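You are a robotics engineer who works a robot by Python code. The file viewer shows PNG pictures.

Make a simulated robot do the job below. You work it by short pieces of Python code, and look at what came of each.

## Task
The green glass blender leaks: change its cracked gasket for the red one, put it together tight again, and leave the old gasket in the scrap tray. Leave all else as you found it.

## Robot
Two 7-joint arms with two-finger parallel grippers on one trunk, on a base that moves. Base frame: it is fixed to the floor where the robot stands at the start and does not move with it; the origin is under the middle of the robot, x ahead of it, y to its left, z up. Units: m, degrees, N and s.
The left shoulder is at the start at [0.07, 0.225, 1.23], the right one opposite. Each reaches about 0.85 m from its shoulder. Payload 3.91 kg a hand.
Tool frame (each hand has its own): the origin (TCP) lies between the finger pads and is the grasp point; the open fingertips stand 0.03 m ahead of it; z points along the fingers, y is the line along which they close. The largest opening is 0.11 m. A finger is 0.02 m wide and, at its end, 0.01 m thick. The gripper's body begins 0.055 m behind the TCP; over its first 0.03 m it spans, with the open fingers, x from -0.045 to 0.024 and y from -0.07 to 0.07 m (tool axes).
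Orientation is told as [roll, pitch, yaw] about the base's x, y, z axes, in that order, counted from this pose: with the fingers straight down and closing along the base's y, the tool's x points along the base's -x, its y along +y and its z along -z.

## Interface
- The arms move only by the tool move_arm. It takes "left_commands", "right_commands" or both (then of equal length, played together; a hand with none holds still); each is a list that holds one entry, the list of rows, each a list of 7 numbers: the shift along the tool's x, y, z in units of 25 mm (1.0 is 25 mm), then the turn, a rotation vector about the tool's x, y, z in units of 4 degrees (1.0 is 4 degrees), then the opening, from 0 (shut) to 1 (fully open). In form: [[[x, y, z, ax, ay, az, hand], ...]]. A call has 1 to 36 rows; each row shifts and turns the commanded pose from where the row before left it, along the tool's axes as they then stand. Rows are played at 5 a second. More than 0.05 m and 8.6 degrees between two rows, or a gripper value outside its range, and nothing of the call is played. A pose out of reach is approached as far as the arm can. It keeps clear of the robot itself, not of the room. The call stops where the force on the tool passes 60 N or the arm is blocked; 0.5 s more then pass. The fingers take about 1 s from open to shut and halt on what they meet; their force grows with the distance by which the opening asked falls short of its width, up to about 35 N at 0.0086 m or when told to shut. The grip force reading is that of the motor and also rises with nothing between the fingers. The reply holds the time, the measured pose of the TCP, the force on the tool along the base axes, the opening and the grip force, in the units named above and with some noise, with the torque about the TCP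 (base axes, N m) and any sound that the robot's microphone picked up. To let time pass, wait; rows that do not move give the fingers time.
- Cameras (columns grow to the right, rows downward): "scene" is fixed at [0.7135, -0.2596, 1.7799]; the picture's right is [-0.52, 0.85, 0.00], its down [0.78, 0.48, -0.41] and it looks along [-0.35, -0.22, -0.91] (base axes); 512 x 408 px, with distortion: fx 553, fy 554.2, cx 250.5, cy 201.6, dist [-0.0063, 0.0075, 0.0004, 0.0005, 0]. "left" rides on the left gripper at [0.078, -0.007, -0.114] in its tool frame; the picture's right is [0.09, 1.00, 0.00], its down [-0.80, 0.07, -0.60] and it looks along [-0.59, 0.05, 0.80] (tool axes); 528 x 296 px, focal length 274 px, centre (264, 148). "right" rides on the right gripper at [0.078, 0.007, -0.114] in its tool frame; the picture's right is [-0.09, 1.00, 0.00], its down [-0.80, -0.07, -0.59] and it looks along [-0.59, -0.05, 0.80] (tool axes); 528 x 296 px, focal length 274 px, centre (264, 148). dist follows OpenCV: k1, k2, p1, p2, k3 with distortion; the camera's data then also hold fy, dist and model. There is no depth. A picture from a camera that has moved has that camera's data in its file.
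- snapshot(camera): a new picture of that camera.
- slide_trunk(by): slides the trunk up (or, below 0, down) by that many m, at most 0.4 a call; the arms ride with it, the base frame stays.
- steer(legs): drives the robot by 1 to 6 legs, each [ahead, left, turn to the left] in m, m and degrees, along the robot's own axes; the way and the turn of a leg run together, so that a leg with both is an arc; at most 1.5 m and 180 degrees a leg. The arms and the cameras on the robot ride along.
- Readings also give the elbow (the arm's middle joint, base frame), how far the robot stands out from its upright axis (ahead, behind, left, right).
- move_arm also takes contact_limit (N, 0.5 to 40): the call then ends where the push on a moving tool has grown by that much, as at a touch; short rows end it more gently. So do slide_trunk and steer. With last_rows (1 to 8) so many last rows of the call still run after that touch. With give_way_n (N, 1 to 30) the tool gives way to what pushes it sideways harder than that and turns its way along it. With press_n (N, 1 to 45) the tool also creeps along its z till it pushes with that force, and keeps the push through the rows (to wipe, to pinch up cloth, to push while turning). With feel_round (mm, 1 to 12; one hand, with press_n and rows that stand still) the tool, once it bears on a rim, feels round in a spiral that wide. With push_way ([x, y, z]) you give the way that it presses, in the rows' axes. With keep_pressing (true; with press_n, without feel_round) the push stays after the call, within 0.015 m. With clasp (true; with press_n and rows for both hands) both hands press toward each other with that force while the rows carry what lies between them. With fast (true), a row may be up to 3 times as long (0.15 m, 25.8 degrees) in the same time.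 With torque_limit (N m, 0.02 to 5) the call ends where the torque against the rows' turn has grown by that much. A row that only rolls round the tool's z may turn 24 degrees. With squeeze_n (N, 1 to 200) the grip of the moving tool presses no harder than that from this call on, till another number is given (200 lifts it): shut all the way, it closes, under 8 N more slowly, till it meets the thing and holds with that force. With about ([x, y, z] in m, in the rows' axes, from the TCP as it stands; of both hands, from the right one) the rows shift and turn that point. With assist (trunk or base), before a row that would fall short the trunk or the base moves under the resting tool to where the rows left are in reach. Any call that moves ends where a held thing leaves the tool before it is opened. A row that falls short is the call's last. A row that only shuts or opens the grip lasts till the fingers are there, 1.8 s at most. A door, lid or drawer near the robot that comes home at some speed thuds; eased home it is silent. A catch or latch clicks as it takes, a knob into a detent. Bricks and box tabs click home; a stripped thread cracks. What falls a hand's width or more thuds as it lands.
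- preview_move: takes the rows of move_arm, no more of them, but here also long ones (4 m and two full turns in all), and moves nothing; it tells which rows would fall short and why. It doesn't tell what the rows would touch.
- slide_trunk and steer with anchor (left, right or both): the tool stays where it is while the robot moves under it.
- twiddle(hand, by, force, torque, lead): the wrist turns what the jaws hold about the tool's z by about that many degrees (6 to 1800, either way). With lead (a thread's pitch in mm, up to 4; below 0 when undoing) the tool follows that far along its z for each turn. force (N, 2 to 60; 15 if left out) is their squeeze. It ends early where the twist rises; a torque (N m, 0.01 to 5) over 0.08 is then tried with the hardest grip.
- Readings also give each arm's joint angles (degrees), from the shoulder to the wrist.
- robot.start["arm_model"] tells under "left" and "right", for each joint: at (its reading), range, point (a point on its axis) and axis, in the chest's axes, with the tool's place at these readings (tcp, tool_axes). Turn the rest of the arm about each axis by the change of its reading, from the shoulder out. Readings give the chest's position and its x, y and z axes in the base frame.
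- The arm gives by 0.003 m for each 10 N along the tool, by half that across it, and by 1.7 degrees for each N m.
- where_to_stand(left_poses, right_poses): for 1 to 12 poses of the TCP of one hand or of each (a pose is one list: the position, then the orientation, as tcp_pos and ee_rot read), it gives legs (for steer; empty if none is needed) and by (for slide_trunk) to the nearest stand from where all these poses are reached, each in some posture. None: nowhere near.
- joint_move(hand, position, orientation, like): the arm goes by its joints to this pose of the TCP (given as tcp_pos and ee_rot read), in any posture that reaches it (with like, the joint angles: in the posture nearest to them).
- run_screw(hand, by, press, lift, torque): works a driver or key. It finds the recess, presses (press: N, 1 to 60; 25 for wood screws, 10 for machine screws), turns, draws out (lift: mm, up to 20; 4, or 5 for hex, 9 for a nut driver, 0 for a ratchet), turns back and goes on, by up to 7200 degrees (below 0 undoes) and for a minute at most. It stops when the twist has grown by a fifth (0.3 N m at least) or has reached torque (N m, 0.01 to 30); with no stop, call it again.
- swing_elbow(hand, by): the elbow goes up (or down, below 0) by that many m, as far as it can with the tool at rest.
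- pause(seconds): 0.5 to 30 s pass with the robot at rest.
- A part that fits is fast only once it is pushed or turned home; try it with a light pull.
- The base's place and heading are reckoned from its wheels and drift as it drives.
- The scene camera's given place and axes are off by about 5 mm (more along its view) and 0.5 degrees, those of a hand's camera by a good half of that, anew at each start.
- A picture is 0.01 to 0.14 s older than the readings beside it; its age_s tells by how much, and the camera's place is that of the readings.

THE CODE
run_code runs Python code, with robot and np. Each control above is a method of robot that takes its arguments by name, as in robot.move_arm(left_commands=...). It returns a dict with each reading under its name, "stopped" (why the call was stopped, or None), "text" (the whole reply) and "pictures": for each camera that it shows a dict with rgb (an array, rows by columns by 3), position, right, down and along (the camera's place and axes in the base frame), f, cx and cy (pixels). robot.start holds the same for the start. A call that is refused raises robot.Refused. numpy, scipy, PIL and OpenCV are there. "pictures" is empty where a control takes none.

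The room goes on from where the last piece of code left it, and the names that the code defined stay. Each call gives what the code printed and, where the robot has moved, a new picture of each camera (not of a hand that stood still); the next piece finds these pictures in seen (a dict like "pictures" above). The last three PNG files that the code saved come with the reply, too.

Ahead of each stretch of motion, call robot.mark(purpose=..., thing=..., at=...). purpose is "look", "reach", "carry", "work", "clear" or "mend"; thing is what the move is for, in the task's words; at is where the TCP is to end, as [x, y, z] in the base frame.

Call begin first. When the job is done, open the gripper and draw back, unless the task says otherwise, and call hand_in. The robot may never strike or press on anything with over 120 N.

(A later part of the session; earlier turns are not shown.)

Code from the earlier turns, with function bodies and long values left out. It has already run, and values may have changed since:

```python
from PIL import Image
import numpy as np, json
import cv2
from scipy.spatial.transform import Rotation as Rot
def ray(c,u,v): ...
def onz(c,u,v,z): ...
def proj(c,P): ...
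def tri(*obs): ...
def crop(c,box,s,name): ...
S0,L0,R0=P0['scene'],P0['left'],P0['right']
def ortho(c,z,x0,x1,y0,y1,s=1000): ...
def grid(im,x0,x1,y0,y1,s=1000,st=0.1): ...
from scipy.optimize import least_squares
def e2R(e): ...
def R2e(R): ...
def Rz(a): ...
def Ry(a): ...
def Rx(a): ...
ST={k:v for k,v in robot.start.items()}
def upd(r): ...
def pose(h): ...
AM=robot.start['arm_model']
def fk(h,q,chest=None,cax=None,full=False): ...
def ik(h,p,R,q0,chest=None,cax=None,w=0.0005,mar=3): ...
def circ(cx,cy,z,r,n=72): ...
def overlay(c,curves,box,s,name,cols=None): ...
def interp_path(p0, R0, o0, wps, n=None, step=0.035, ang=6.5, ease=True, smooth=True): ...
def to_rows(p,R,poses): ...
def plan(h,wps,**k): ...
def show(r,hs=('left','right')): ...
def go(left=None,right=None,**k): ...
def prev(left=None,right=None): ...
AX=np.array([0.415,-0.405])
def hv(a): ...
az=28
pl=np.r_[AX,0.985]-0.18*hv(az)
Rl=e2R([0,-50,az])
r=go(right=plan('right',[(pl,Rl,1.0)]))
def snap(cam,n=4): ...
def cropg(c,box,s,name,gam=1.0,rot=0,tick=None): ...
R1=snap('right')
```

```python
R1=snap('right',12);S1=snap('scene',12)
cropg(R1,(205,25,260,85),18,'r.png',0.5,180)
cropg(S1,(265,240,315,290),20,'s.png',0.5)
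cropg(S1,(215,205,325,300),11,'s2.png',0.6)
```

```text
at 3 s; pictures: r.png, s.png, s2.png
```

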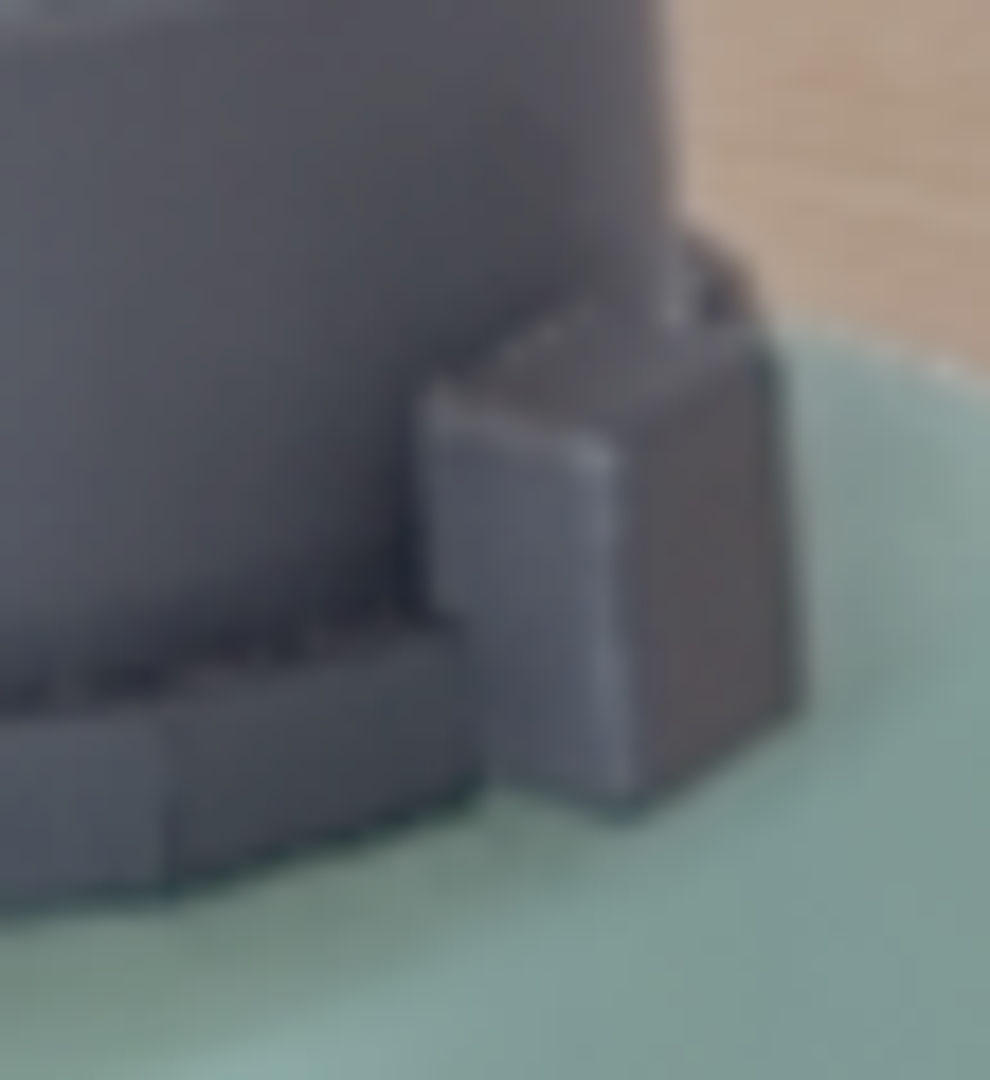

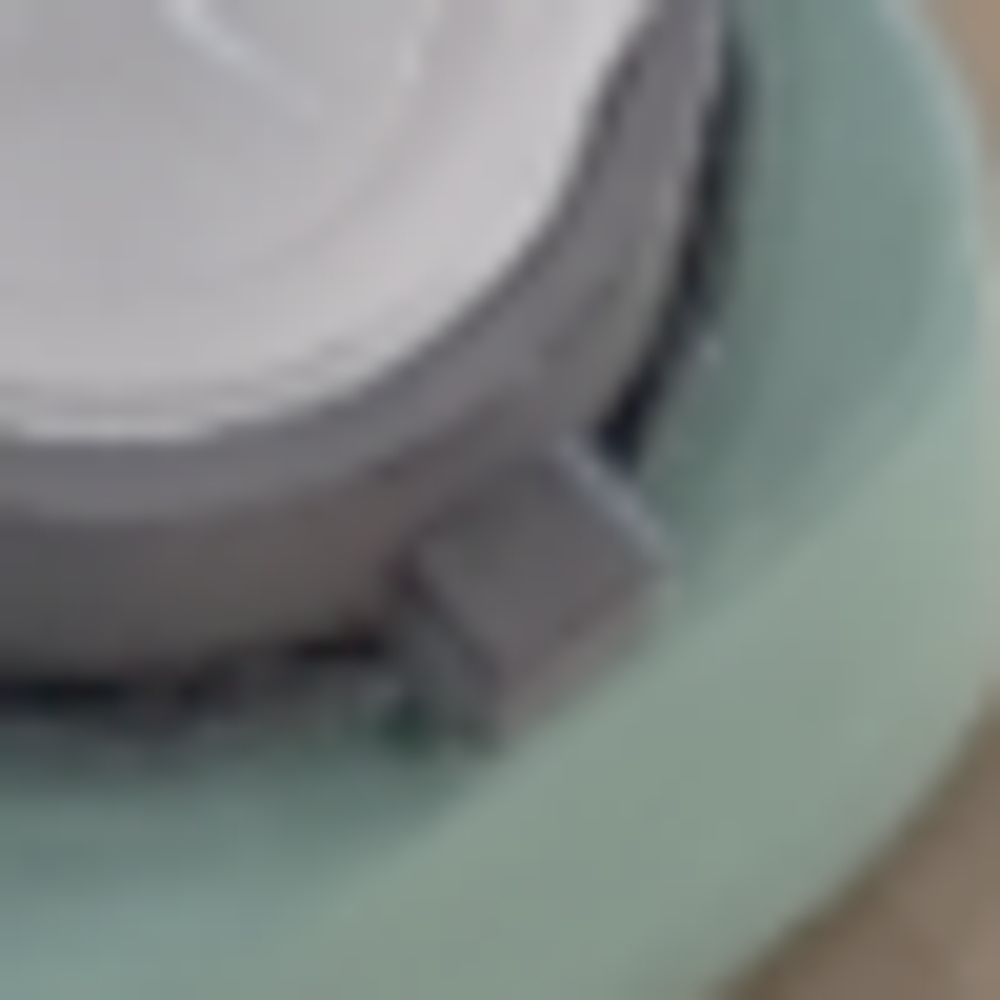

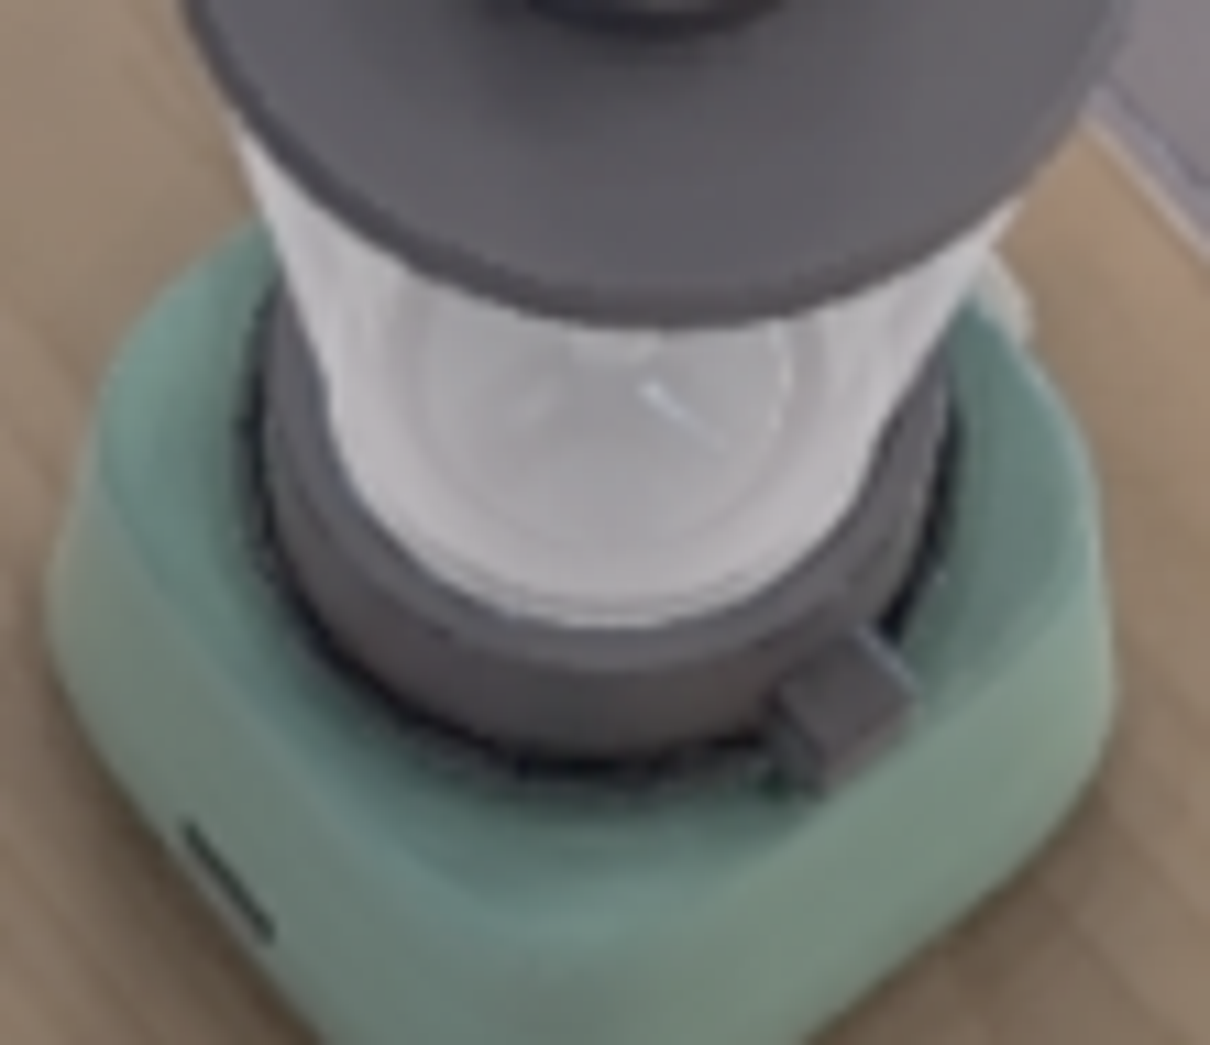

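```python
def uv180(X,Y,box,s): return (box[2]-X/s-0.5, box[3]-Y/s-0.5)
def uv0(X,Y,box,s): return (box[0]+X/s-0.5, box[1]+Y/s-0.5)
def cdist(c,uv,cx,cy,z,r):
    q=proj(c,circ(cx,cy,z,r,720));d=np.linalg.norm(q[None]-np.array(uv)[:,None],axis=2);return d.min(1)
def cres(c,uv,cx,cy,z,r):
    # signed distance in px to projected circle
    q=proj(c,circ(cx,cy,z,r,360)).astype(np.float32)
    return np.array([cv2.pointPolygonTest(q*100,(float(u)*100,float(v)*100),True)/100 for u,v in uv])
bR=(180,0,380,190);bS=(215,205,325,300)
colR=[uv180(*p,bR,7) for p in [(493,702),(540,738),(640,758),(760,760),(900,741),(1030,700),(1092,648),(1060,615),(520,670)]]
colS=[uv0(*p,bS,11) for p in [(610,668),(450,625),(340,520),(760,638),(880,530),(290,400)]]
f=lambda x:np.r_[cres(R1,colR,*x),0.5*cres(S1,colS,*x)]
s=least_squares(f,[0.415,-0.405,0.915,0.045],diff_step=1e-3,x_scale=0.001);print(s.x,s.fun)
cx,cy,zc,rc=s.x
lidS=[uv0(*p,(200,135),7) for p in [(205,390),(520,115),(836,400),(300,200),(740,200),(230,510),(800,530)]]
s=least_squares(lambda x:cres(S1,lidS,x[0],x[1],x[2],x[3]),[cx,cy,1.08,0.06],diff_step=1e-3,x_scale=0.001);print(s.x,s.fun)
s=least_squares(lambda x:cres(S1,lidS,cx,cy,*x),[1.08,0.06],diff_step=1e-3,x_scale=0.001);print('lid',s.x,s.fun)
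knS=[uv0(*p,(200,135),7) for p in [(405,340),(528,227),(652,340),(445,258),(615,258)]]
s=least_squares(lambda x:cres(S1,knS,cx,cy,*x),[1.1,0.025],diff_step=1e-3,x_scale=0.001);print('knob',s.x,s.fun)
overlay(R1,[circ(cx,cy,zc,rc),circ(cx,cy,zc-0.04,rc),circ(cx,cy,0.93,0.04),circ(cx,cy,0.96,0.043),circ(cx,cy,1.0,0.048)],bR,7,'r.png')
```

```text
[ 0.4188 -0.4064  0.9144  0.0503] [ 0.1822 -0.2068 -0.502  -0.4975  0.1367  0.9554 -0.4645 -1.1483  1.0513 -0.3241  0.2502  0.9692 -0.7822 -0.69    1.2361]
[ 0.6007 -0.3145  1.5172  0.0236] [-0.13   -0.2387 -0.2172  0.5694 -0.1347 -0.2317  0.3771]
lid [1.0911 0.0618] [ 1.926  -0.018  -2.3608  2.1197 -1.3329  1.4761 -1.7165]
knob [1.1163 0.0233] [ 2.4172  0.1833 -2.8472  2.1965 -1.869 ]
at 3 s; pictures: r.png
```

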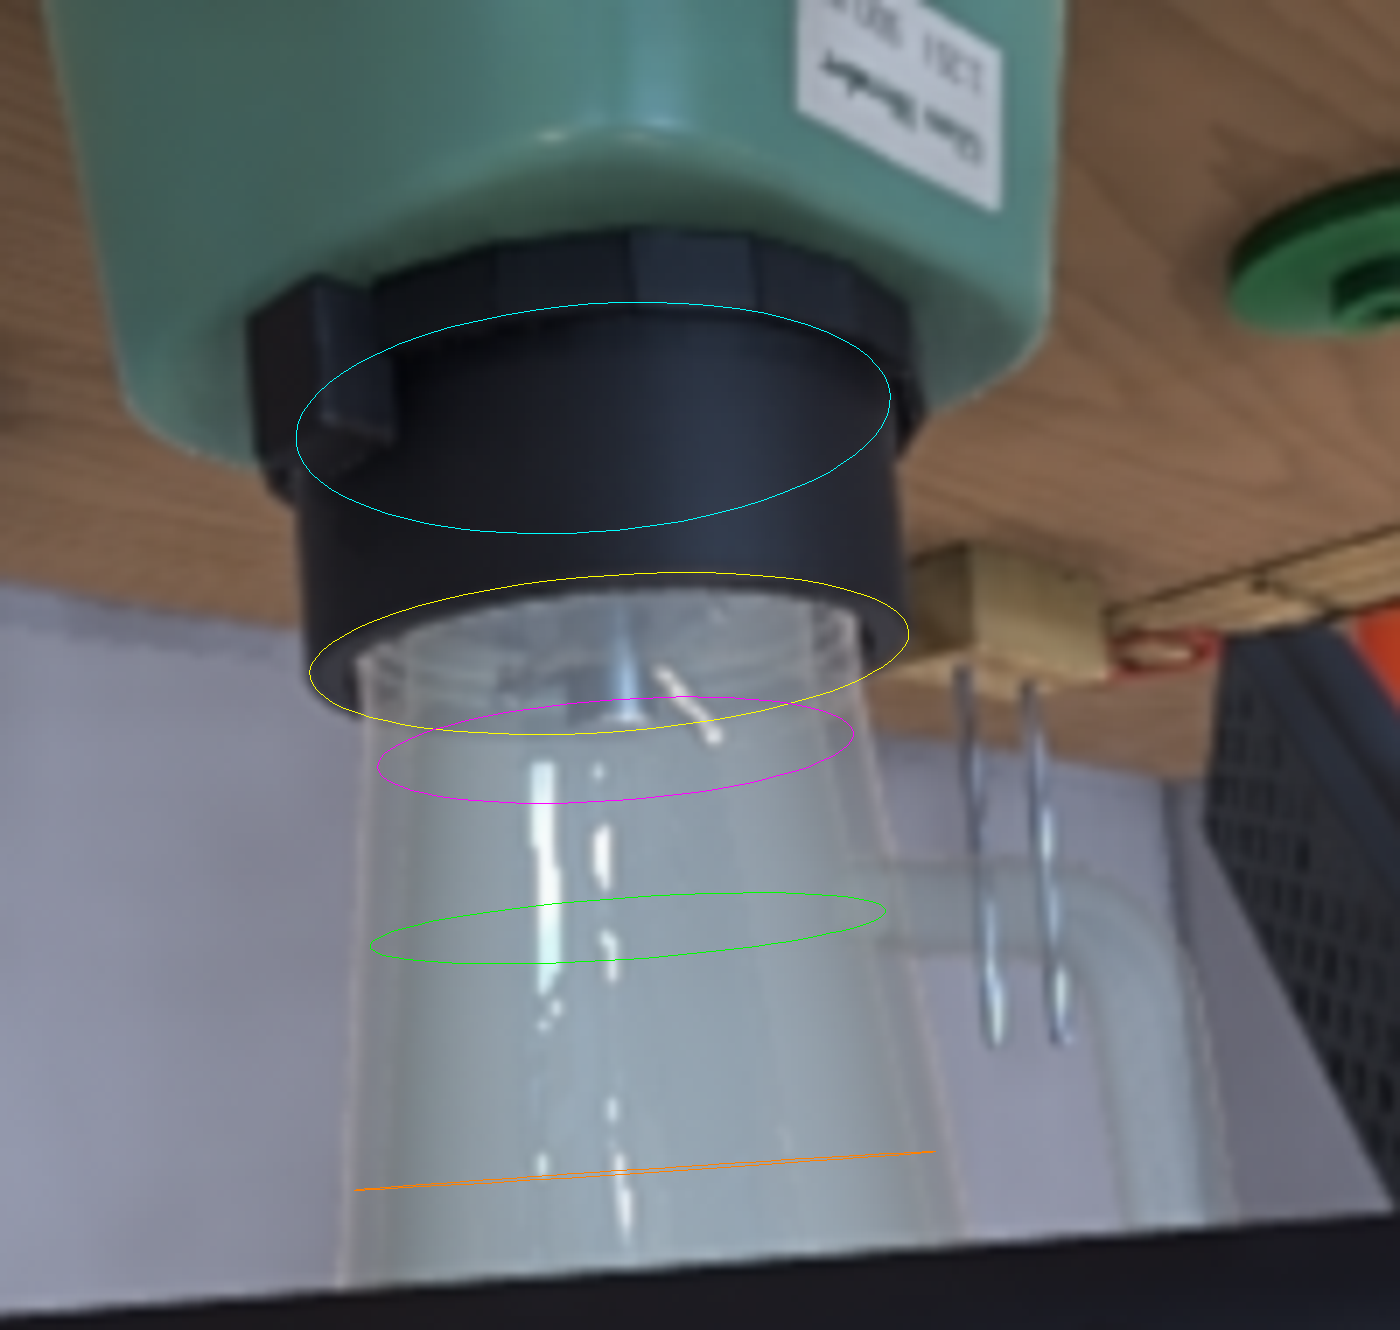

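```python
print('gasket',tri((R1,345.2,92.6),(L0,305.5,183)))
cropg(L0,(270,105,380,195),11,'l.png',0.9,180)
cropg(R1,(70,20,200,100),9,'r.png',0.7,180)
print('tray',[onz(S1,*p,0.785) for p in [(134,310),(69,340),(89,404),(159,373)]])
for nm,p in dict(nut=(141,224),).items(): print(nm,onz(S1,*p,0.79))
AX=np.array([0.417,-0.406])
rng=np.random.default_rng(0)
def best_ik(h,p,R,base,dz,n=6,seeds=None):
    chest=np.array([base[0],base[1],1.23+dz]);C=Rz(base[2]);rg=np.array(AM[h]['range']);out=[]
    for i in range(n):
        q0=np.array(ST[h+'_joint angles']) if i==0 else rng.uniform(rg[:,0],rg[:,1])
        q,e,a=ik(h,np.array(p),R,q0,chest,C,mar=6)
        out.append((e+a*0.003,q))
        if e<5e-4 and a<0.3: break
    out.sort(key=lambda x:x[0]);return out[0]
keys=[('left',[*AX,1.10],[0,0,-60]),('left',[*AX,0.91],[0,0,-60]),('left',[0.83,0.10,0.79],[0,0,160]),
('right',[*AX,0.935],[0,-90,50]),('right',[*AX,0.935],[0,-90,100]),('right',[0.70,-0.55,0.79],[0,0,160]),('right',[*AX,0.91],[0,0,160]),('right',[*AX,1.1],[0,0,160])]
for base in [(0.14,-0.05,-20),(0.16,-0.06,-20),(0.17,-0.05,-25),(0.15,-0.08,-15)]:
  for dz in (0,-0.1):
    print(base,dz,[round(best_ik(h,p,e2R(e),base,dz)[0],3) for h,p,e in keys])
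```

```text
gasket (array([0.8378, 0.0981, 0.7702]), [0.0007, 0.0007])
tray [array([ 0.6253, -0.5619,  0.785 ]), array([ 0.729 , -0.6284,  0.785 ]), array([ 0.7947, -0.5313,  0.785 ]), array([ 0.6912, -0.4595,  0.785 ])]
nut [ 0.484  -0.6486  0.79  ]
(0.14, -0.05, -20) 0 [np.float64(0.058), np.float64(0.061), np.float64(0.0), np.float64(0.0), np.float64(0.0), np.float64(0.02), np.float64(0.0), np.float64(0.0)]
(0.14, -0.05, -20) -0.1 [np.float64(0.059), np.float64(0.06), np.float64(0.0), np.float64(0.0), np.float64(0.0), np.float64(0.025), np.float64(0.0), np.float64(0.0)]
(0.16, -0.06, -20) 0 [np.float64(0.054), np.float64(0.057), np.float64(0.0), np.float64(0.0), np.float64(0.0), np.float64(0.0), np.float64(0.0), np.float64(0.0)]
(0.16, -0.06, -20) -0.1 [np.float64(0.052), np.float64(0.056), np.float64(0.0), np.float64(0.0), np.float64(0.0), np.float64(0.0), np.float64(0.0), np.float64(0.0)]
(0.17, -0.05, -25) 0 [np.float64(0.068), np.float64(0.043), np.float64(0.0), np.float64(0.0), np.float64(0.0), np.float64(0.013), np.float64(0.0), np.float64(0.0)]
(0.17, -0.05, -25) -0.1 [np.float64(0.049), np.float64(0.042), np.float64(0.0), np.float64(0.0), np.float64(0.0), np.float64(0.0), np.float64(0.0), np.float64(0.0)]
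(0.15, -0.08, -15) 0 [np.float64(0.092), np.float64(0.064), np.float64(0.0), np.float64(0.0), np.float64(0.0), np.float64(0.0), np.float64(0.0), np.float64(0.0)]
(0.15, -0.08, -15) -0.1 [np.float64(0.055), np.float64(0.124), np.float64(0.0), np.float64(0.0), np.float64(0.0), np.float64(0.0), np.float64(0.0), np.float64(0.0)]
at 3 s; pictures: l.png, r.png
```

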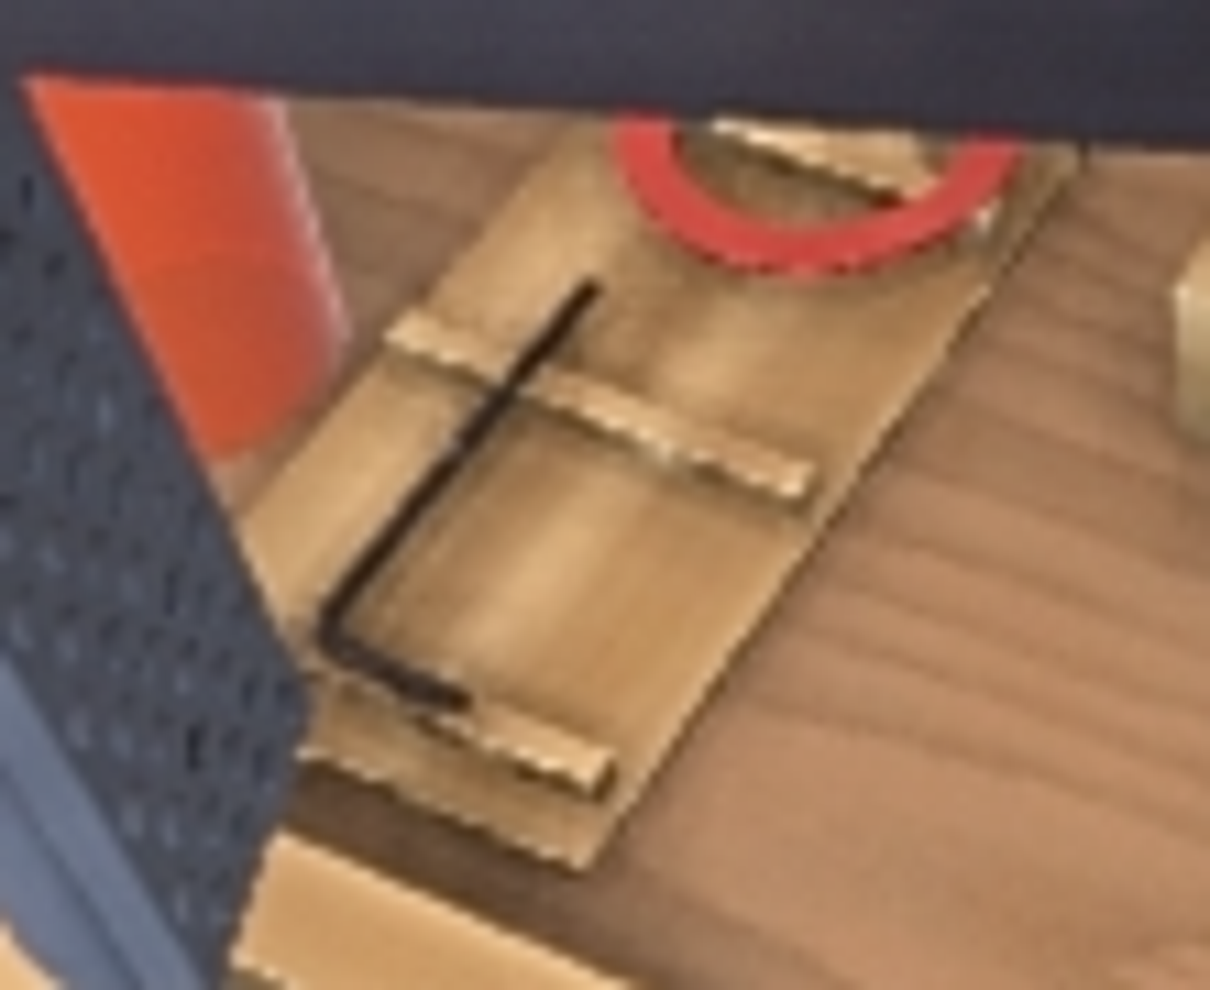

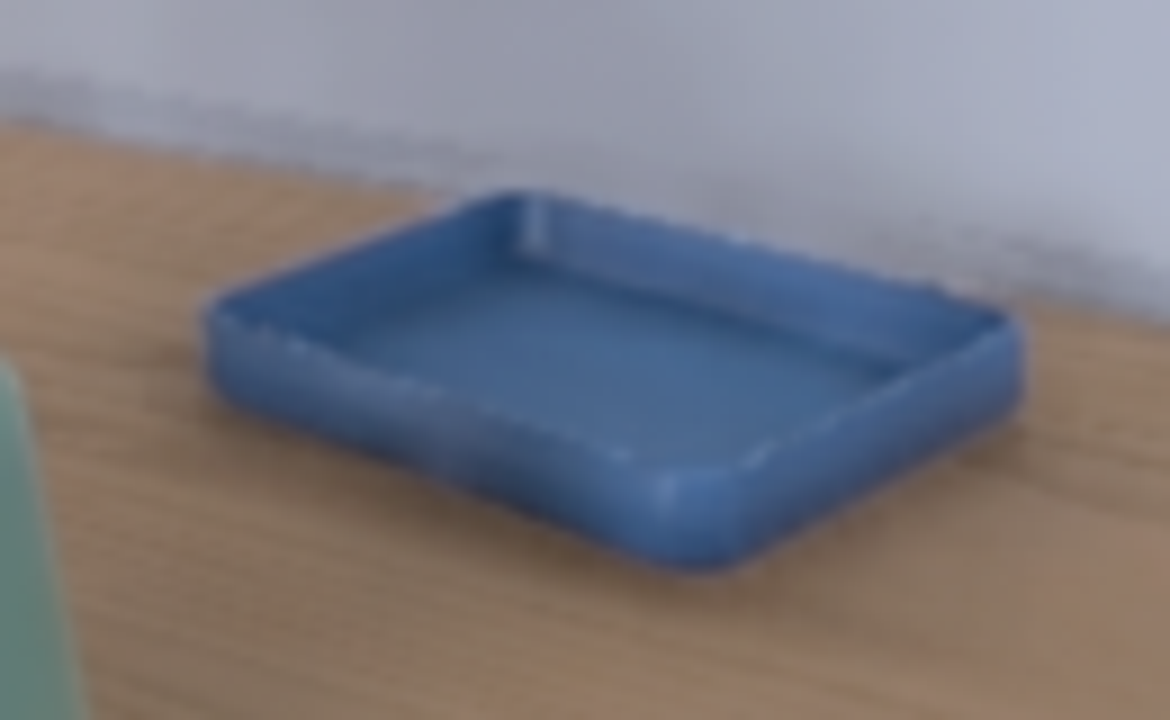

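```python
def rod(a,t):
    K=np.array([[0,-a[2],a[1]],[a[2],0,-a[0]],[-a[1],a[0],0]]);return np.eye(3)+np.sin(t)*K+(1-np.cos(t))*K@K
MD={h:dict(a=np.array(AM[h]['axis'])/np.linalg.norm(AM[h]['axis'],axis=1)[:,None],p=np.array(AM[h]['point']),at=np.array(AM[h]['at']),rg=np.array(AM[h]['range']),tcp=np.array(AM[h]['tcp']),Rt=np.array(AM[h]['tool_axes']).T) for h in AM}
def fkj(h,q):
    m=MD[h];R=np.eye(3);t=np.zeros(3);A=np.zeros((7,3));P=np.zeros((7,3));d=np.radians(q-m['at'])
    for i in range(7):
        A[i]=R@m['a'][i];P[i]=R@m['p'][i]+t
        Ri=rod(m['a'][i],d[i]);t=R@(m['p'][i]-Ri@m['p'][i])+t;R=R@Ri
    p=R@m['tcp']+t
    return p,R@m['Rt'],np.vstack([np.cross(A,p-P).T,A.T]),P
def fik(h,p,R,q0,mar=4,it=40):
    # p,R in chest frame
    rg=MD[h]['rg'];lo,hi=rg[:,0]+mar,rg[:,1]-mar;q=np.clip(np.array(q0,float),lo,hi);W=np.array([1,1,1,.2,.2,.2])
    for k in range(it):
        a,B,J,P=fkj(h,q);e=np.r_[p-a,Rot.from_matrix(R@B.T).as_rotvec()]*W
        if np.linalg.norm(e)<1e-4: break
        J=J*W[:,None];free=np.ones(7,bool)
        for _ in range(3):
            Jf=J*free;dq=np.degrees(Jf.T@np.linalg.solve(Jf@Jf.T+1e-4*np.eye(6),e))
            bad=((q<=lo+1e-6)&(dq<0))|((q>=hi-1e-6)&(dq>0))
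            if not bad.any(): break
            free&=~bad
        dq*=min(1,20/max(np.abs(dq).max(),1e-9));q=np.clip(q+dq,lo,hi)
    return q,np.linalg.norm(e)
def tochest(p,R,base,dz):
    C=Rz(base[2]);return C.T@(np.array(p)-np.array([base[0],base[1],1.23+dz])),C.T@R
SE={'left':[[142,-6,-138,87,-36,54,0],[60,30,-60,80,0,-50,0],[100,70,-90,80,0,60,0],[40,10,0,70,0,-90,0],[60,60,90,80,0,-60,0]],'right':[[39,137,-59,112,-68,29,0],[142,-6,138,87,36,54,0],[60,30,60,80,0,-50,0],[100,70,90,80,0,60,0],[40,10,0,70,0,-90,0],[60,60,-90,80,0,-60,0]]}
def reach(h,p,R,mar=5):
    b=(9,None)
    for s in SE[h]:
        for j7 in (0,):
            q,e=fik(h,p,R,s[:6]+[j7],mar)
            if e<b[0]: b=(e,q)
            if e<3e-4: return b
    return b
for z in (-0.13,-0.32):
  print('z',z)
  for x in (0.55,0.5,0.45,0.4,0.35,0.3):
    print(x,' '.join('%5s'%('ok' if reach('left',np.array([x,y,z]),e2R([0,0,150]))[0]<3e-4 else '-') for y in (0,-0.05,-0.1,-0.15,-0.2,-0.25,-0.3)))
```

```text
z -0.13
0.55    ok    ok     -     -     -     -     -
0.5    ok    ok    ok     -     -     -     -
0.45    ok    ok    ok     -     -     -     -
0.4    ok    ok    ok    ok     -     -     -
0.35    ok    ok    ok    ok     -     -     -
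0.3    ok    ok    ok    ok     -     -     -
z -0.32
0.55    ok    ok     -     -     -     -     -
0.5    ok    ok    ok     -     -     -     -
0.45    ok    ok    ok     -     -     -     -
0.4    ok    ok    ok    ok     -     -     -
0.35    ok    ok    ok    ok     -     -     -
0.3    ok    ok    ok    ok     -     -     -
at 3 s; pictures: none, as the robot has not moved
```

```python
keys=[('right',[*AX,1.10],[0,0,140]),('right',[*AX,1.2],[0,0,140]),('right',[0.31,-0.57,0.96],[0,0,140]),('right',[0.31,-0.57,1.17],[0,0,140]),('right',[*AX,0.91],[0,0,140]),('right',[0.70,-0.545,0.795],[0,0,160]),
('right',[*AX,0.935],[0,-90,50]),('right',[*AX,0.935],[0,-90,100]),
('left',[*AX,0.91],[0,0,140]),('left',[*AX,1.02],[0,0,140]),('left',[0.838,0.098,0.795],[0,0,160]),('left',[0.838,0.098,0.90],[0,0,160])]
def tb(u,v,h=-20): return (u*0.9397+v*0.342,-u*0.342+v*0.9397,h)
for base in [tb(0.16,-0.165),tb(0.19,-0.15),tb(0.20,-0.15,-23)]:
  for dz in (0,-0.07):
    print(np.round(base,3),dz,[float(round(reach(h,*tochest(p,e2R(e),base,dz))[0],3)) for h,p,e in keys])
w=robot.where_to_stand(left_poses=[[*map(float,p),*e] for h,p,e in keys if h=='left'],right_poses=[[*map(float,p),*e] for h,p,e in keys[:6]]);print(w['text'])
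```

```text
[  0.094  -0.21  -20.   ] 0 [0.0, 0.0, 0.0, 0.0, 0.0, 0.014, 0.0, 0.0, 0.0, 0.0, 0.0, 0.0]
[  0.094  -0.21  -20.   ] -0.07 [0.0, 0.0, 0.0, 0.001, 0.0, 0.0, 0.0, 0.0, 0.0, 0.0, 0.0, 0.0]
[  0.127  -0.206 -20.   ] 0 [0.0, 0.0, 0.006, 0.0, 0.0, 0.0, 0.0, 0.0, 0.0, 0.0, 0.0, 0.0]
[  0.127  -0.206 -20.   ] -0.07 [0.0, 0.0, 0.015, 0.002, 0.0, 0.0, 0.0, 0.0, 0.0, 0.0, 0.0, 0.0]
[  0.137  -0.209 -23.   ] 0 [0.0, 0.0, 0.005, 0.0, 0.0, 0.0, 0.0, 0.0, 0.0, 0.0, 0.0, 0.0]
[  0.137  -0.209 -23.   ] -0.07 [0.0, 0.0, 0.015, 0.0, 0.0, 0.0, 0.0, 0.0, 0.0, 0.0, 0.0, 0.0]
legs: [[0.225, -0.15, 0.0], [0.0, 0.0, -30.0]]
by: 0.0
at 3 s; pictures: scene
```

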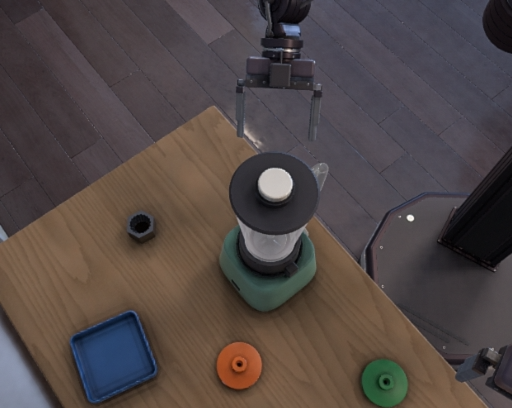

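```python
a,_=tri((R1,317.2,95.2),(L0,233,165));b,_=tri((R1,326.4,97.4),(L0,256.5,173));print(a,b,_)
def onvert(c,u,v,xy):
    p,d=ray(c,u,v);t=((np.array(xy[:2])-p[:2])@d[:2])/(d[:2]@d[:2]);return p+t*d
print('rod tops',onvert(R1,321.6,149.5,a),onvert(R1,330.9,149.1,b))
g=onz(R1,449,85,0.757);print('green can',g,onvert(R1,452,120,g))
o=onz(R1,382,85.5,0.757);print('orange can',o)
pS=np.array([0.50,0.42,1.07]);RS=e2R([0,0,90])
rows=plan('left',[(pS,RS,1.0)]);print(len(rows));prev(left=rows)
```

```text
[ 0.7749 -0.0631  0.8021] [ 0.7927 -0.0157  0.8017] [0.0033, 0.0033]
rod tops [ 0.7763 -0.0649  0.963 ] [ 0.794  -0.0174  0.9621]
green can [0.7165 0.4642 0.757 ] [0.7188 0.4628 0.8822]
orange can [0.7785 0.2048 0.757 ]
16
every row is in reach
at 3 s; pictures: scene
```

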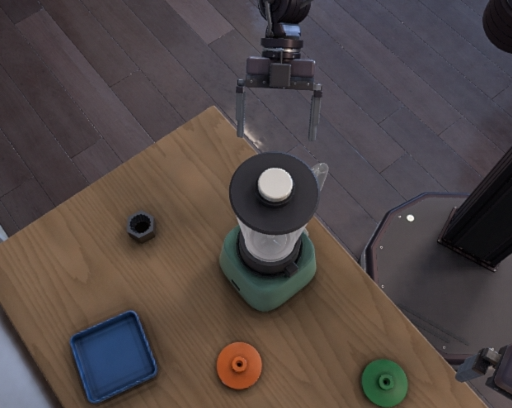

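```python
robot.mark(purpose="reach",thing="red gasket (hand waits on its side)",at=[0.50,0.42,1.07])
r=go(left=rows)
th=np.radians(-20);V=np.array([[np.sin(th),-(1-np.cos(th))],[1-np.cos(th),np.sin(th)]])/th
al=np.linalg.solve(V,[0.11,-0.21]);print(al)
robot.mark(purpose="reach",thing="blender (stand in front of it)",at=[0.185,-0.757,0.985])
r=upd(robot.steer(legs=[[float(al[0]),float(al[1]),-20.0]]));show(r);print(r['robot x, y, heading'],r['chest position'],r['stands out'],r['left_elbow'],r['right_elbow'])
```

```text
t 7.1 stopped: None
left [0.5, 0.421, 1.071] [-0.1, 0.3, 90.0] F [0.0, 0.0, -0.1] T [-0.01, 0.04, -0.03] w 0.1102 g 0.0 q [140.6, 51.5, -147.9, 86.5, -77.2, 29.8, -156.9]
  > left joints allow a turn about the tool's z of: [10.0, -330.0]
[ 0.1455 -0.1887]
t 9.5 stopped: None
left [0.731, 0.0067, 1.0712] [-0.1, 0.3, 69.5] F [0.3, -0.2, 0.3] T [0.0, 0.02, -0.03] w 0.1102 g 0.2 q [140.6, 51.5, -147.8, 86.5, -77.3, 29.7, -156.9]
right [0.1829, -0.7589, 0.9848] [-0.1, -50.0, 7.4] F [0.9, -0.2, 0.3] T [0.0, 0.02, 0.02] w 0.1099 g 0.0 q [73.6, 142.4, -102.1, 121.6, -26.9, 35.9, 52.3]
[0.1135, -0.2113, -20.4] [0.118, -0.2128, 1.2297] [0.57, 0.265, 0.528, 0.614] [0.4684, 0.1402, 1.3706] [-0.1714, -0.5577, 1.2883]
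at 9 s; pictures: scene, right, left
```

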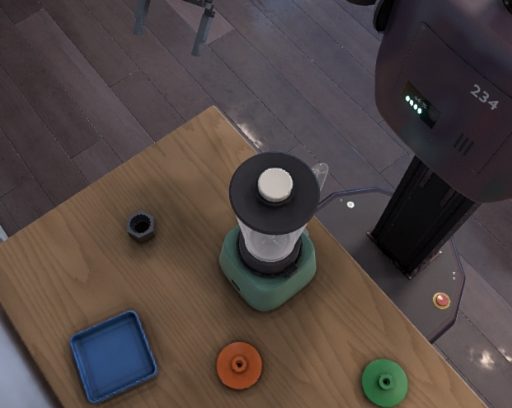

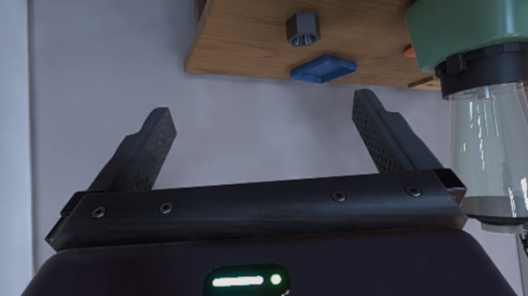

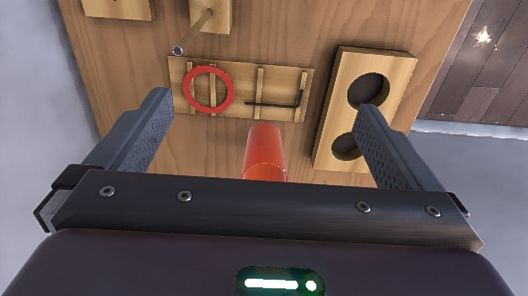

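```python
R2=snap('right',8);L2=snap('left',8);S2=snap('scene',6)
cropg(R2,(400,20,528,260),5.5,'r.png',0.6,180)
cropg(L2,(70,0,330,140),5.5,'l.png',0.9)
def edgefit(c,score,x0,thr=None,span=4,n=90,mask=None,fixz=None):
    pass
def red(c):
    a=c['rgb'].astype(float);return a[...,0]-1.3*a[...,1]
from scipy.ndimage import map_coordinates, gaussian_filter
def edges(c,img,x,sign,span=3,angs=None,sig=0.6):
    # strongest edge along the normal of a projected circle; sign=+1: img rises outward
    cx,cy,z,r=x;angs=np.radians(np.arange(0,360,5) if angs is None else np.array(angs));g=gaussian_filter(img,sig);out=[]
    for a in angs:
        P=np.array([[cx+r*np.cos(a),cy+r*np.sin(a),z],[cx+r*np.cos(a+.01),cy+r*np.sin(a+.01),z],[cx,cy,z]]);q=proj(c,P)
        t=q[1]-q[0];nn=np.array([t[1],-t[0]]);nn/=np.linalg.norm(nn)
        if nn@(q[0]-q[2])<0: nn=-nn
        s=np.arange(-span,span+.01,.1);pts=q[0]+s[:,None]*nn
        if pts.min()<0 or pts[:,0].max()>img.shape[1]-1 or pts[:,1].max()>img.shape[0]-1: continue
        v=map_coordinates(g,[pts[:,1],pts[:,0]],order=3);d=np.gradient(v)*sign if sign else np.abs(np.gradient(v));k=d.argmax()
        if 0<k<len(s)-1: out.append(pts[k])
    return np.array(out)
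def fitc(c,uv,z,x0):
    s=least_squares(lambda x:cres(c,uv,x[0],x[1],z,x[2]),x0,diff_step=None,x_scale=0.001,loss='soft_l1',f_scale=0.4,jac='3-point') if False else None
    P=np.array([onz(c,u,v,z)[:2] for u,v in uv])
    s=least_squares(lambda x:np.linalg.norm(P-x[:2],axis=1)-x[2],x0,loss='soft_l1',f_scale=0.0004)
    return s.x,float(np.median(np.abs(s.fun)))
g0=onz(L2,208.5,89,0.772);print(g0)
for r0,sg in ((0.040,-1),(0.029,1)):
    uv=edges(L2,red(L2),[g0[0],g0[1],0.772,r0],sg);print(fitc(L2,uv,0.772,[g0[0],g0[1],r0]))
```

```text
[0.8438 0.085  0.772 ]
(array([0.8449, 0.0864, 0.0419]), 0.00016701691394432894)
(array([0.845 , 0.0863, 0.0302]), 0.000142183251186756)
at 9 s; pictures: r.png, l.png
```

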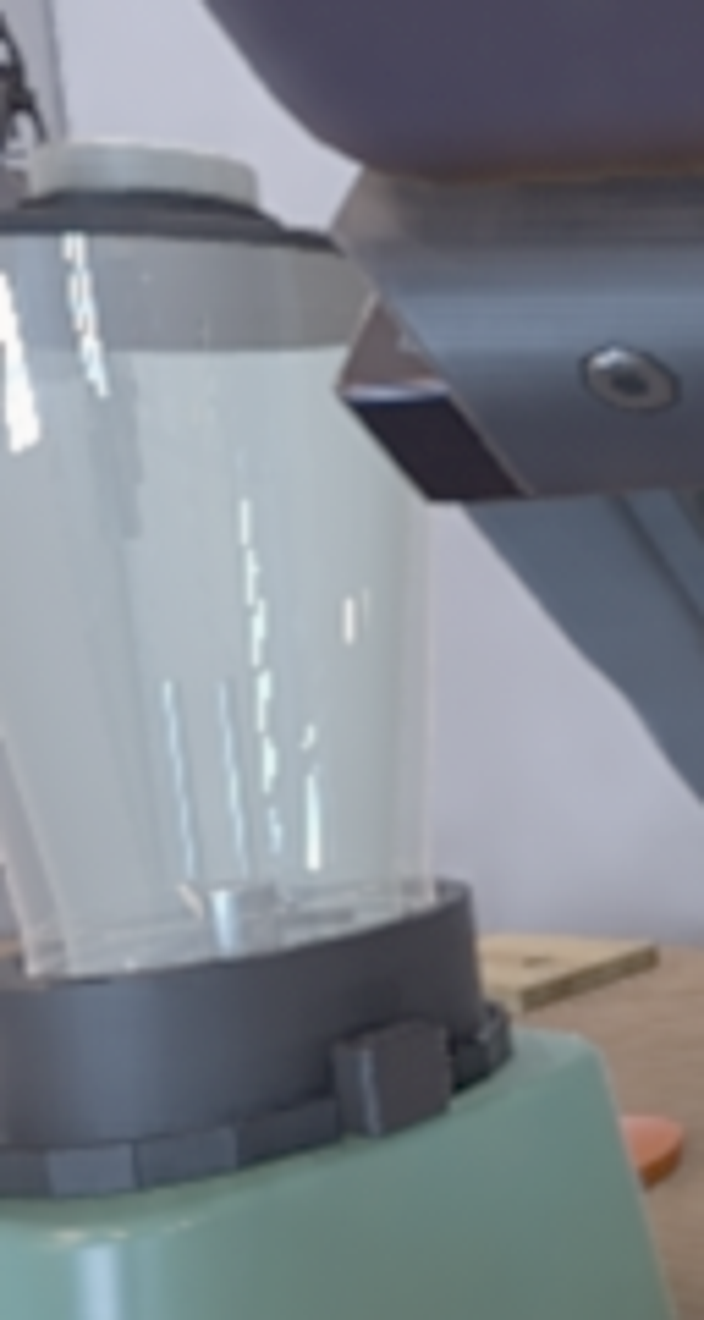

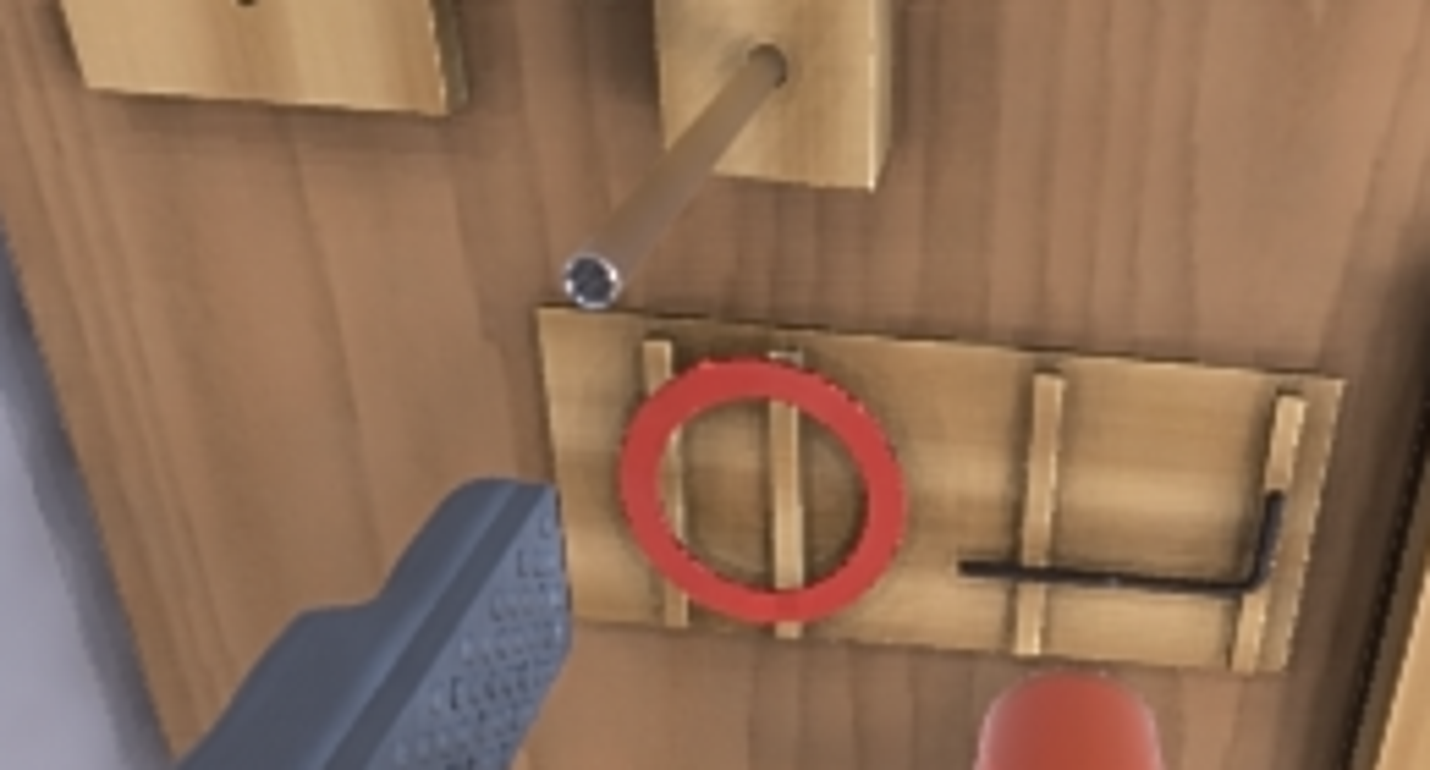

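```python
b2=(400,20,528,260)
col2=[uv180(*p,b2,5.5) for p in [(10,988),(100,982),(200,972),(300,953),(400,922),(470,890)]]
s=least_squares(lambda x:cres(R2,col2,x[0],x[1],0.914,0.05),[0.42,-0.412],diff_step=1e-3,x_scale=0.001);print(s.x,s.fun)
ax=s.x
overlay(R2,[circ(*ax,0.914,0.05),circ(*ax,1.083,0.062),circ(*ax,1.112,0.0235),circ(*ax,1.06,0.056),circ(*ax,0.925,0.007)],b2,5.5,'r.png')
for nm,p in dict(hubtop=(240,888),knobtop=(140,140),knobL=(28,160),knobR=(257,170)).items(): print(nm,onvert(R2,*uv180(*p,b2,5.5),ax))
print('nut',onz(R2,303,35,0.785),onz(S2,141,224,0.785))
```

```text
[ 0.4065 -0.4224] [-0.1085  0.2225 -0.3514 -0.314   0.6344 -0.0946]
hubtop [ 0.407  -0.423   0.9242]
knobtop [ 0.4052 -0.4211  1.1153]
knobL [ 0.3898 -0.4066  1.108 ]
knobR [ 0.4203 -0.4379  1.1099]
nut [ 0.4877 -0.6573  0.785 ] [ 0.4828 -0.6505  0.785 ]
at 9 s; pictures: r.png
```

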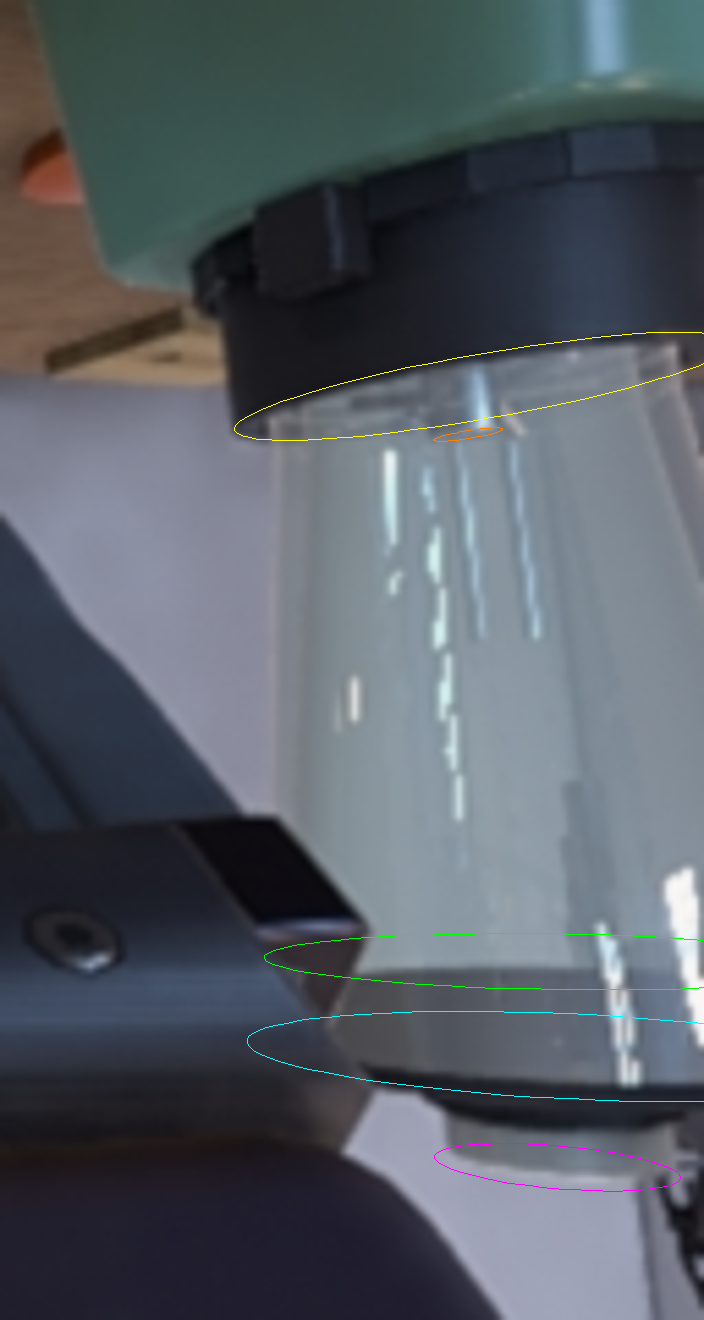

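```python
def cframe(p,R):
    c=np.array(ST['chest position']);C=np.array(ST['chest axes']).T;return C.T@(p-c),C.T@R
def sim(h,poses,q=None):
    q=np.array(ST[h+'_joint angles'],float) if q is None else q;out=[]
    for p,R,o in poses:
        q,e=fik(h,*cframe(p,R),q,mar=1);out.append((q,e))
    return out
AX=np.array([0.420,-0.413])
for yaw in (-60,-30,0,30):
    pa=np.r_[AX,1.19];Ra=e2R([0,0,yaw])
    wps=[(np.array([0.29,-0.58,1.15]),e2R([0,-20,(yaw+7)/2]),1.0),(pa,Ra,0.75)]
    ps=interp_path(*pose('right'),1.0,wps);o=sim('right',ps);print(yaw,len(ps),o[-1],max(e for q,e in o))
    prev(right=plan('right',wps))
```

```text
-60 16 (array([-24.9267, 146.    ,  49.844 , 101.5852, -83.    ,  68.9866, 171.    ]), np.float64(0.12918913021497114)) 0.12918913021497114
right hand would fall short: row 3, 4, 5, 6, 7, 8, 9, 10, 11, 12, 13, 14, 15, 16 (row 3: joint 2 at its end (1 is at the shoulder); short by 0.035 m and 6.0 degrees; another posture of the arm reaches the last pose; with assist the robot looks for a place from which the rows are in reach)
-30 16 (array([-37.0033, 146.    ,  74.263 , 115.0675, -83.    ,  49.0942, 171.    ]), np.float64(0.03740394809228794)) 0.03740394809228794
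right hand would fall short: row 3, 4, 5, 6, 7, 8, 9, 10, 11, 12, 13, 14, 15, 16 (row 3: joint 2 at its end (1 is at the shoulder); short by 0.035 m and 4.0 degrees; another posture of the arm reaches the last pose; with assist the robot looks for a place from which the rows are in reach)
0 16 (array([-39.6611, 146.    ,  80.2272, 119.4793, -83.    ,  44.8661, 155.264 ]), np.float64(0.010851932942450742)) 0.022596390708949855
right hand would fall short: row 6, 7, 8, 9, 10, 11, 12, 13, 14, 15, 16 (row 6: joint 4, 5 at its end (1 is at the shoulder); short by 0.031 m and 4.0 degrees; another posture of the arm reaches the last pose; with assist the robot looks for a place from which the rows are in reach)
30 16 (array([-39.6601, 146.    ,  80.22  , 119.4732, -83.    ,  44.864 , 125.2554]), np.float64(0.01085274208009303)) 0.012320657244009728
right hand would fall short: row 6, 7, 8, 9, 10, 11, 12, 13, 14, 15 (row 6: joint 4, 5 at its end (1 is at the shoulder); short by 0.003 m and 0.0 degrees; another posture of the arm reaches the last pose; with assist the robot looks for a place from which the rows are in reach)
at 9 s; pictures: scene
```

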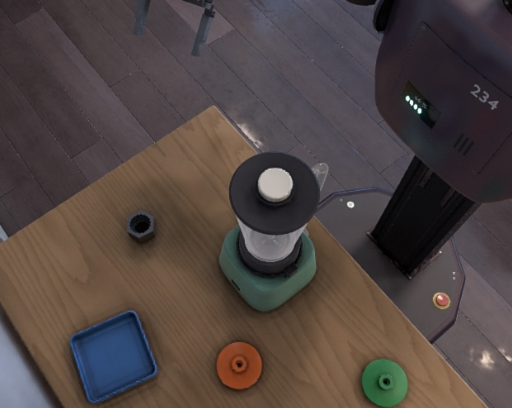

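```python
def postures(h,p,R,n=150,mar=3):
    rg=MD[h]['rg'];out=[];pc,Rc=cframe(np.array(p,float),R)
    for i in range(n):
        q,e=fik(h,pc,Rc,rng.uniform(rg[:,0],rg[:,1]),mar)
        if e<2e-4 and all(np.abs(q[:6]-o[:6]).max()>18 for o in out): out.append(q)
    out.sort(key=lambda q:(q[1]>90,q[0]))
    for q in out: print('  ',np.round(q),'elbow',np.round(fkj(h,q)[3][3],2))
    return out
for nm,p in [('knob',[*AX,1.12]),('above',[*AX,1.2]),('hub',[*AX,0.93]),('corner',[0.31,-0.60,0.98]),('tray',[0.70,-0.555,0.81])]:
    print(nm);o=postures('right',p,e2R([0,0,150]))
```

```text
knob
   [ 136.   31. -106.  124.  -75.   37.   11.] elbow [ 0.26 -0.36  0.19]
   [ 153.   25. -124.  126.  -54.   43.   17.] elbow [ 0.2  -0.33  0.24]
   [ 165.   16. -138.  127.  -33.   47.   24.] elbow [ 0.15 -0.29  0.28]
above
   [ 153.   28. -113.  118.  -73.   53.    6.] elbow [ 0.2  -0.34  0.24]
   [ 167.   22. -128.  120.  -51.   59.   14.] elbow [ 0.14 -0.32  0.27]
hub
   [  94.   31. -102.  121.  -80.   -2.    9.] elbow [ 0.33 -0.36  0.02]
   [ 118.   22. -127.  124.  -55.    8.   15.] elbow [ 0.32 -0.32  0.12]
   [ 133.    7. -144.  126.  -31.   14.   24.] elbow [ 0.29 -0.25  0.2 ]
corner
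   [ 143.   76. -144.  137.  -80.    7.  -24.] elbow [ 0.13 -0.51  0.06]
   [-23. 112.  19. 138. -71.   9. -23.] elbow [ 0.13 -0.5   0.1 ]
   [-15. 144.  -3. 140. -35.  17. -16.] elbow [ 0.15 -0.4   0.23]
tray
   [  53.   -9.   -5.   28.    8.  -82. -168.] elbow [ 0.32 -0.17 -0.16]
   [  54.   -6.   -7.   27.  -14.  -81. -148.] elbow [ 0.32 -0.19 -0.16]
   [  61.   -4.  -12.   15.  -32.  -74. -130.] elbow [ 0.34 -0.2  -0.12]
   [ 65. -14.   6.   8.  34. -70. 166.] elbow [ 0.34 -0.15 -0.1 ]
at 9 s; pictures: none, as the robot has not moved
```

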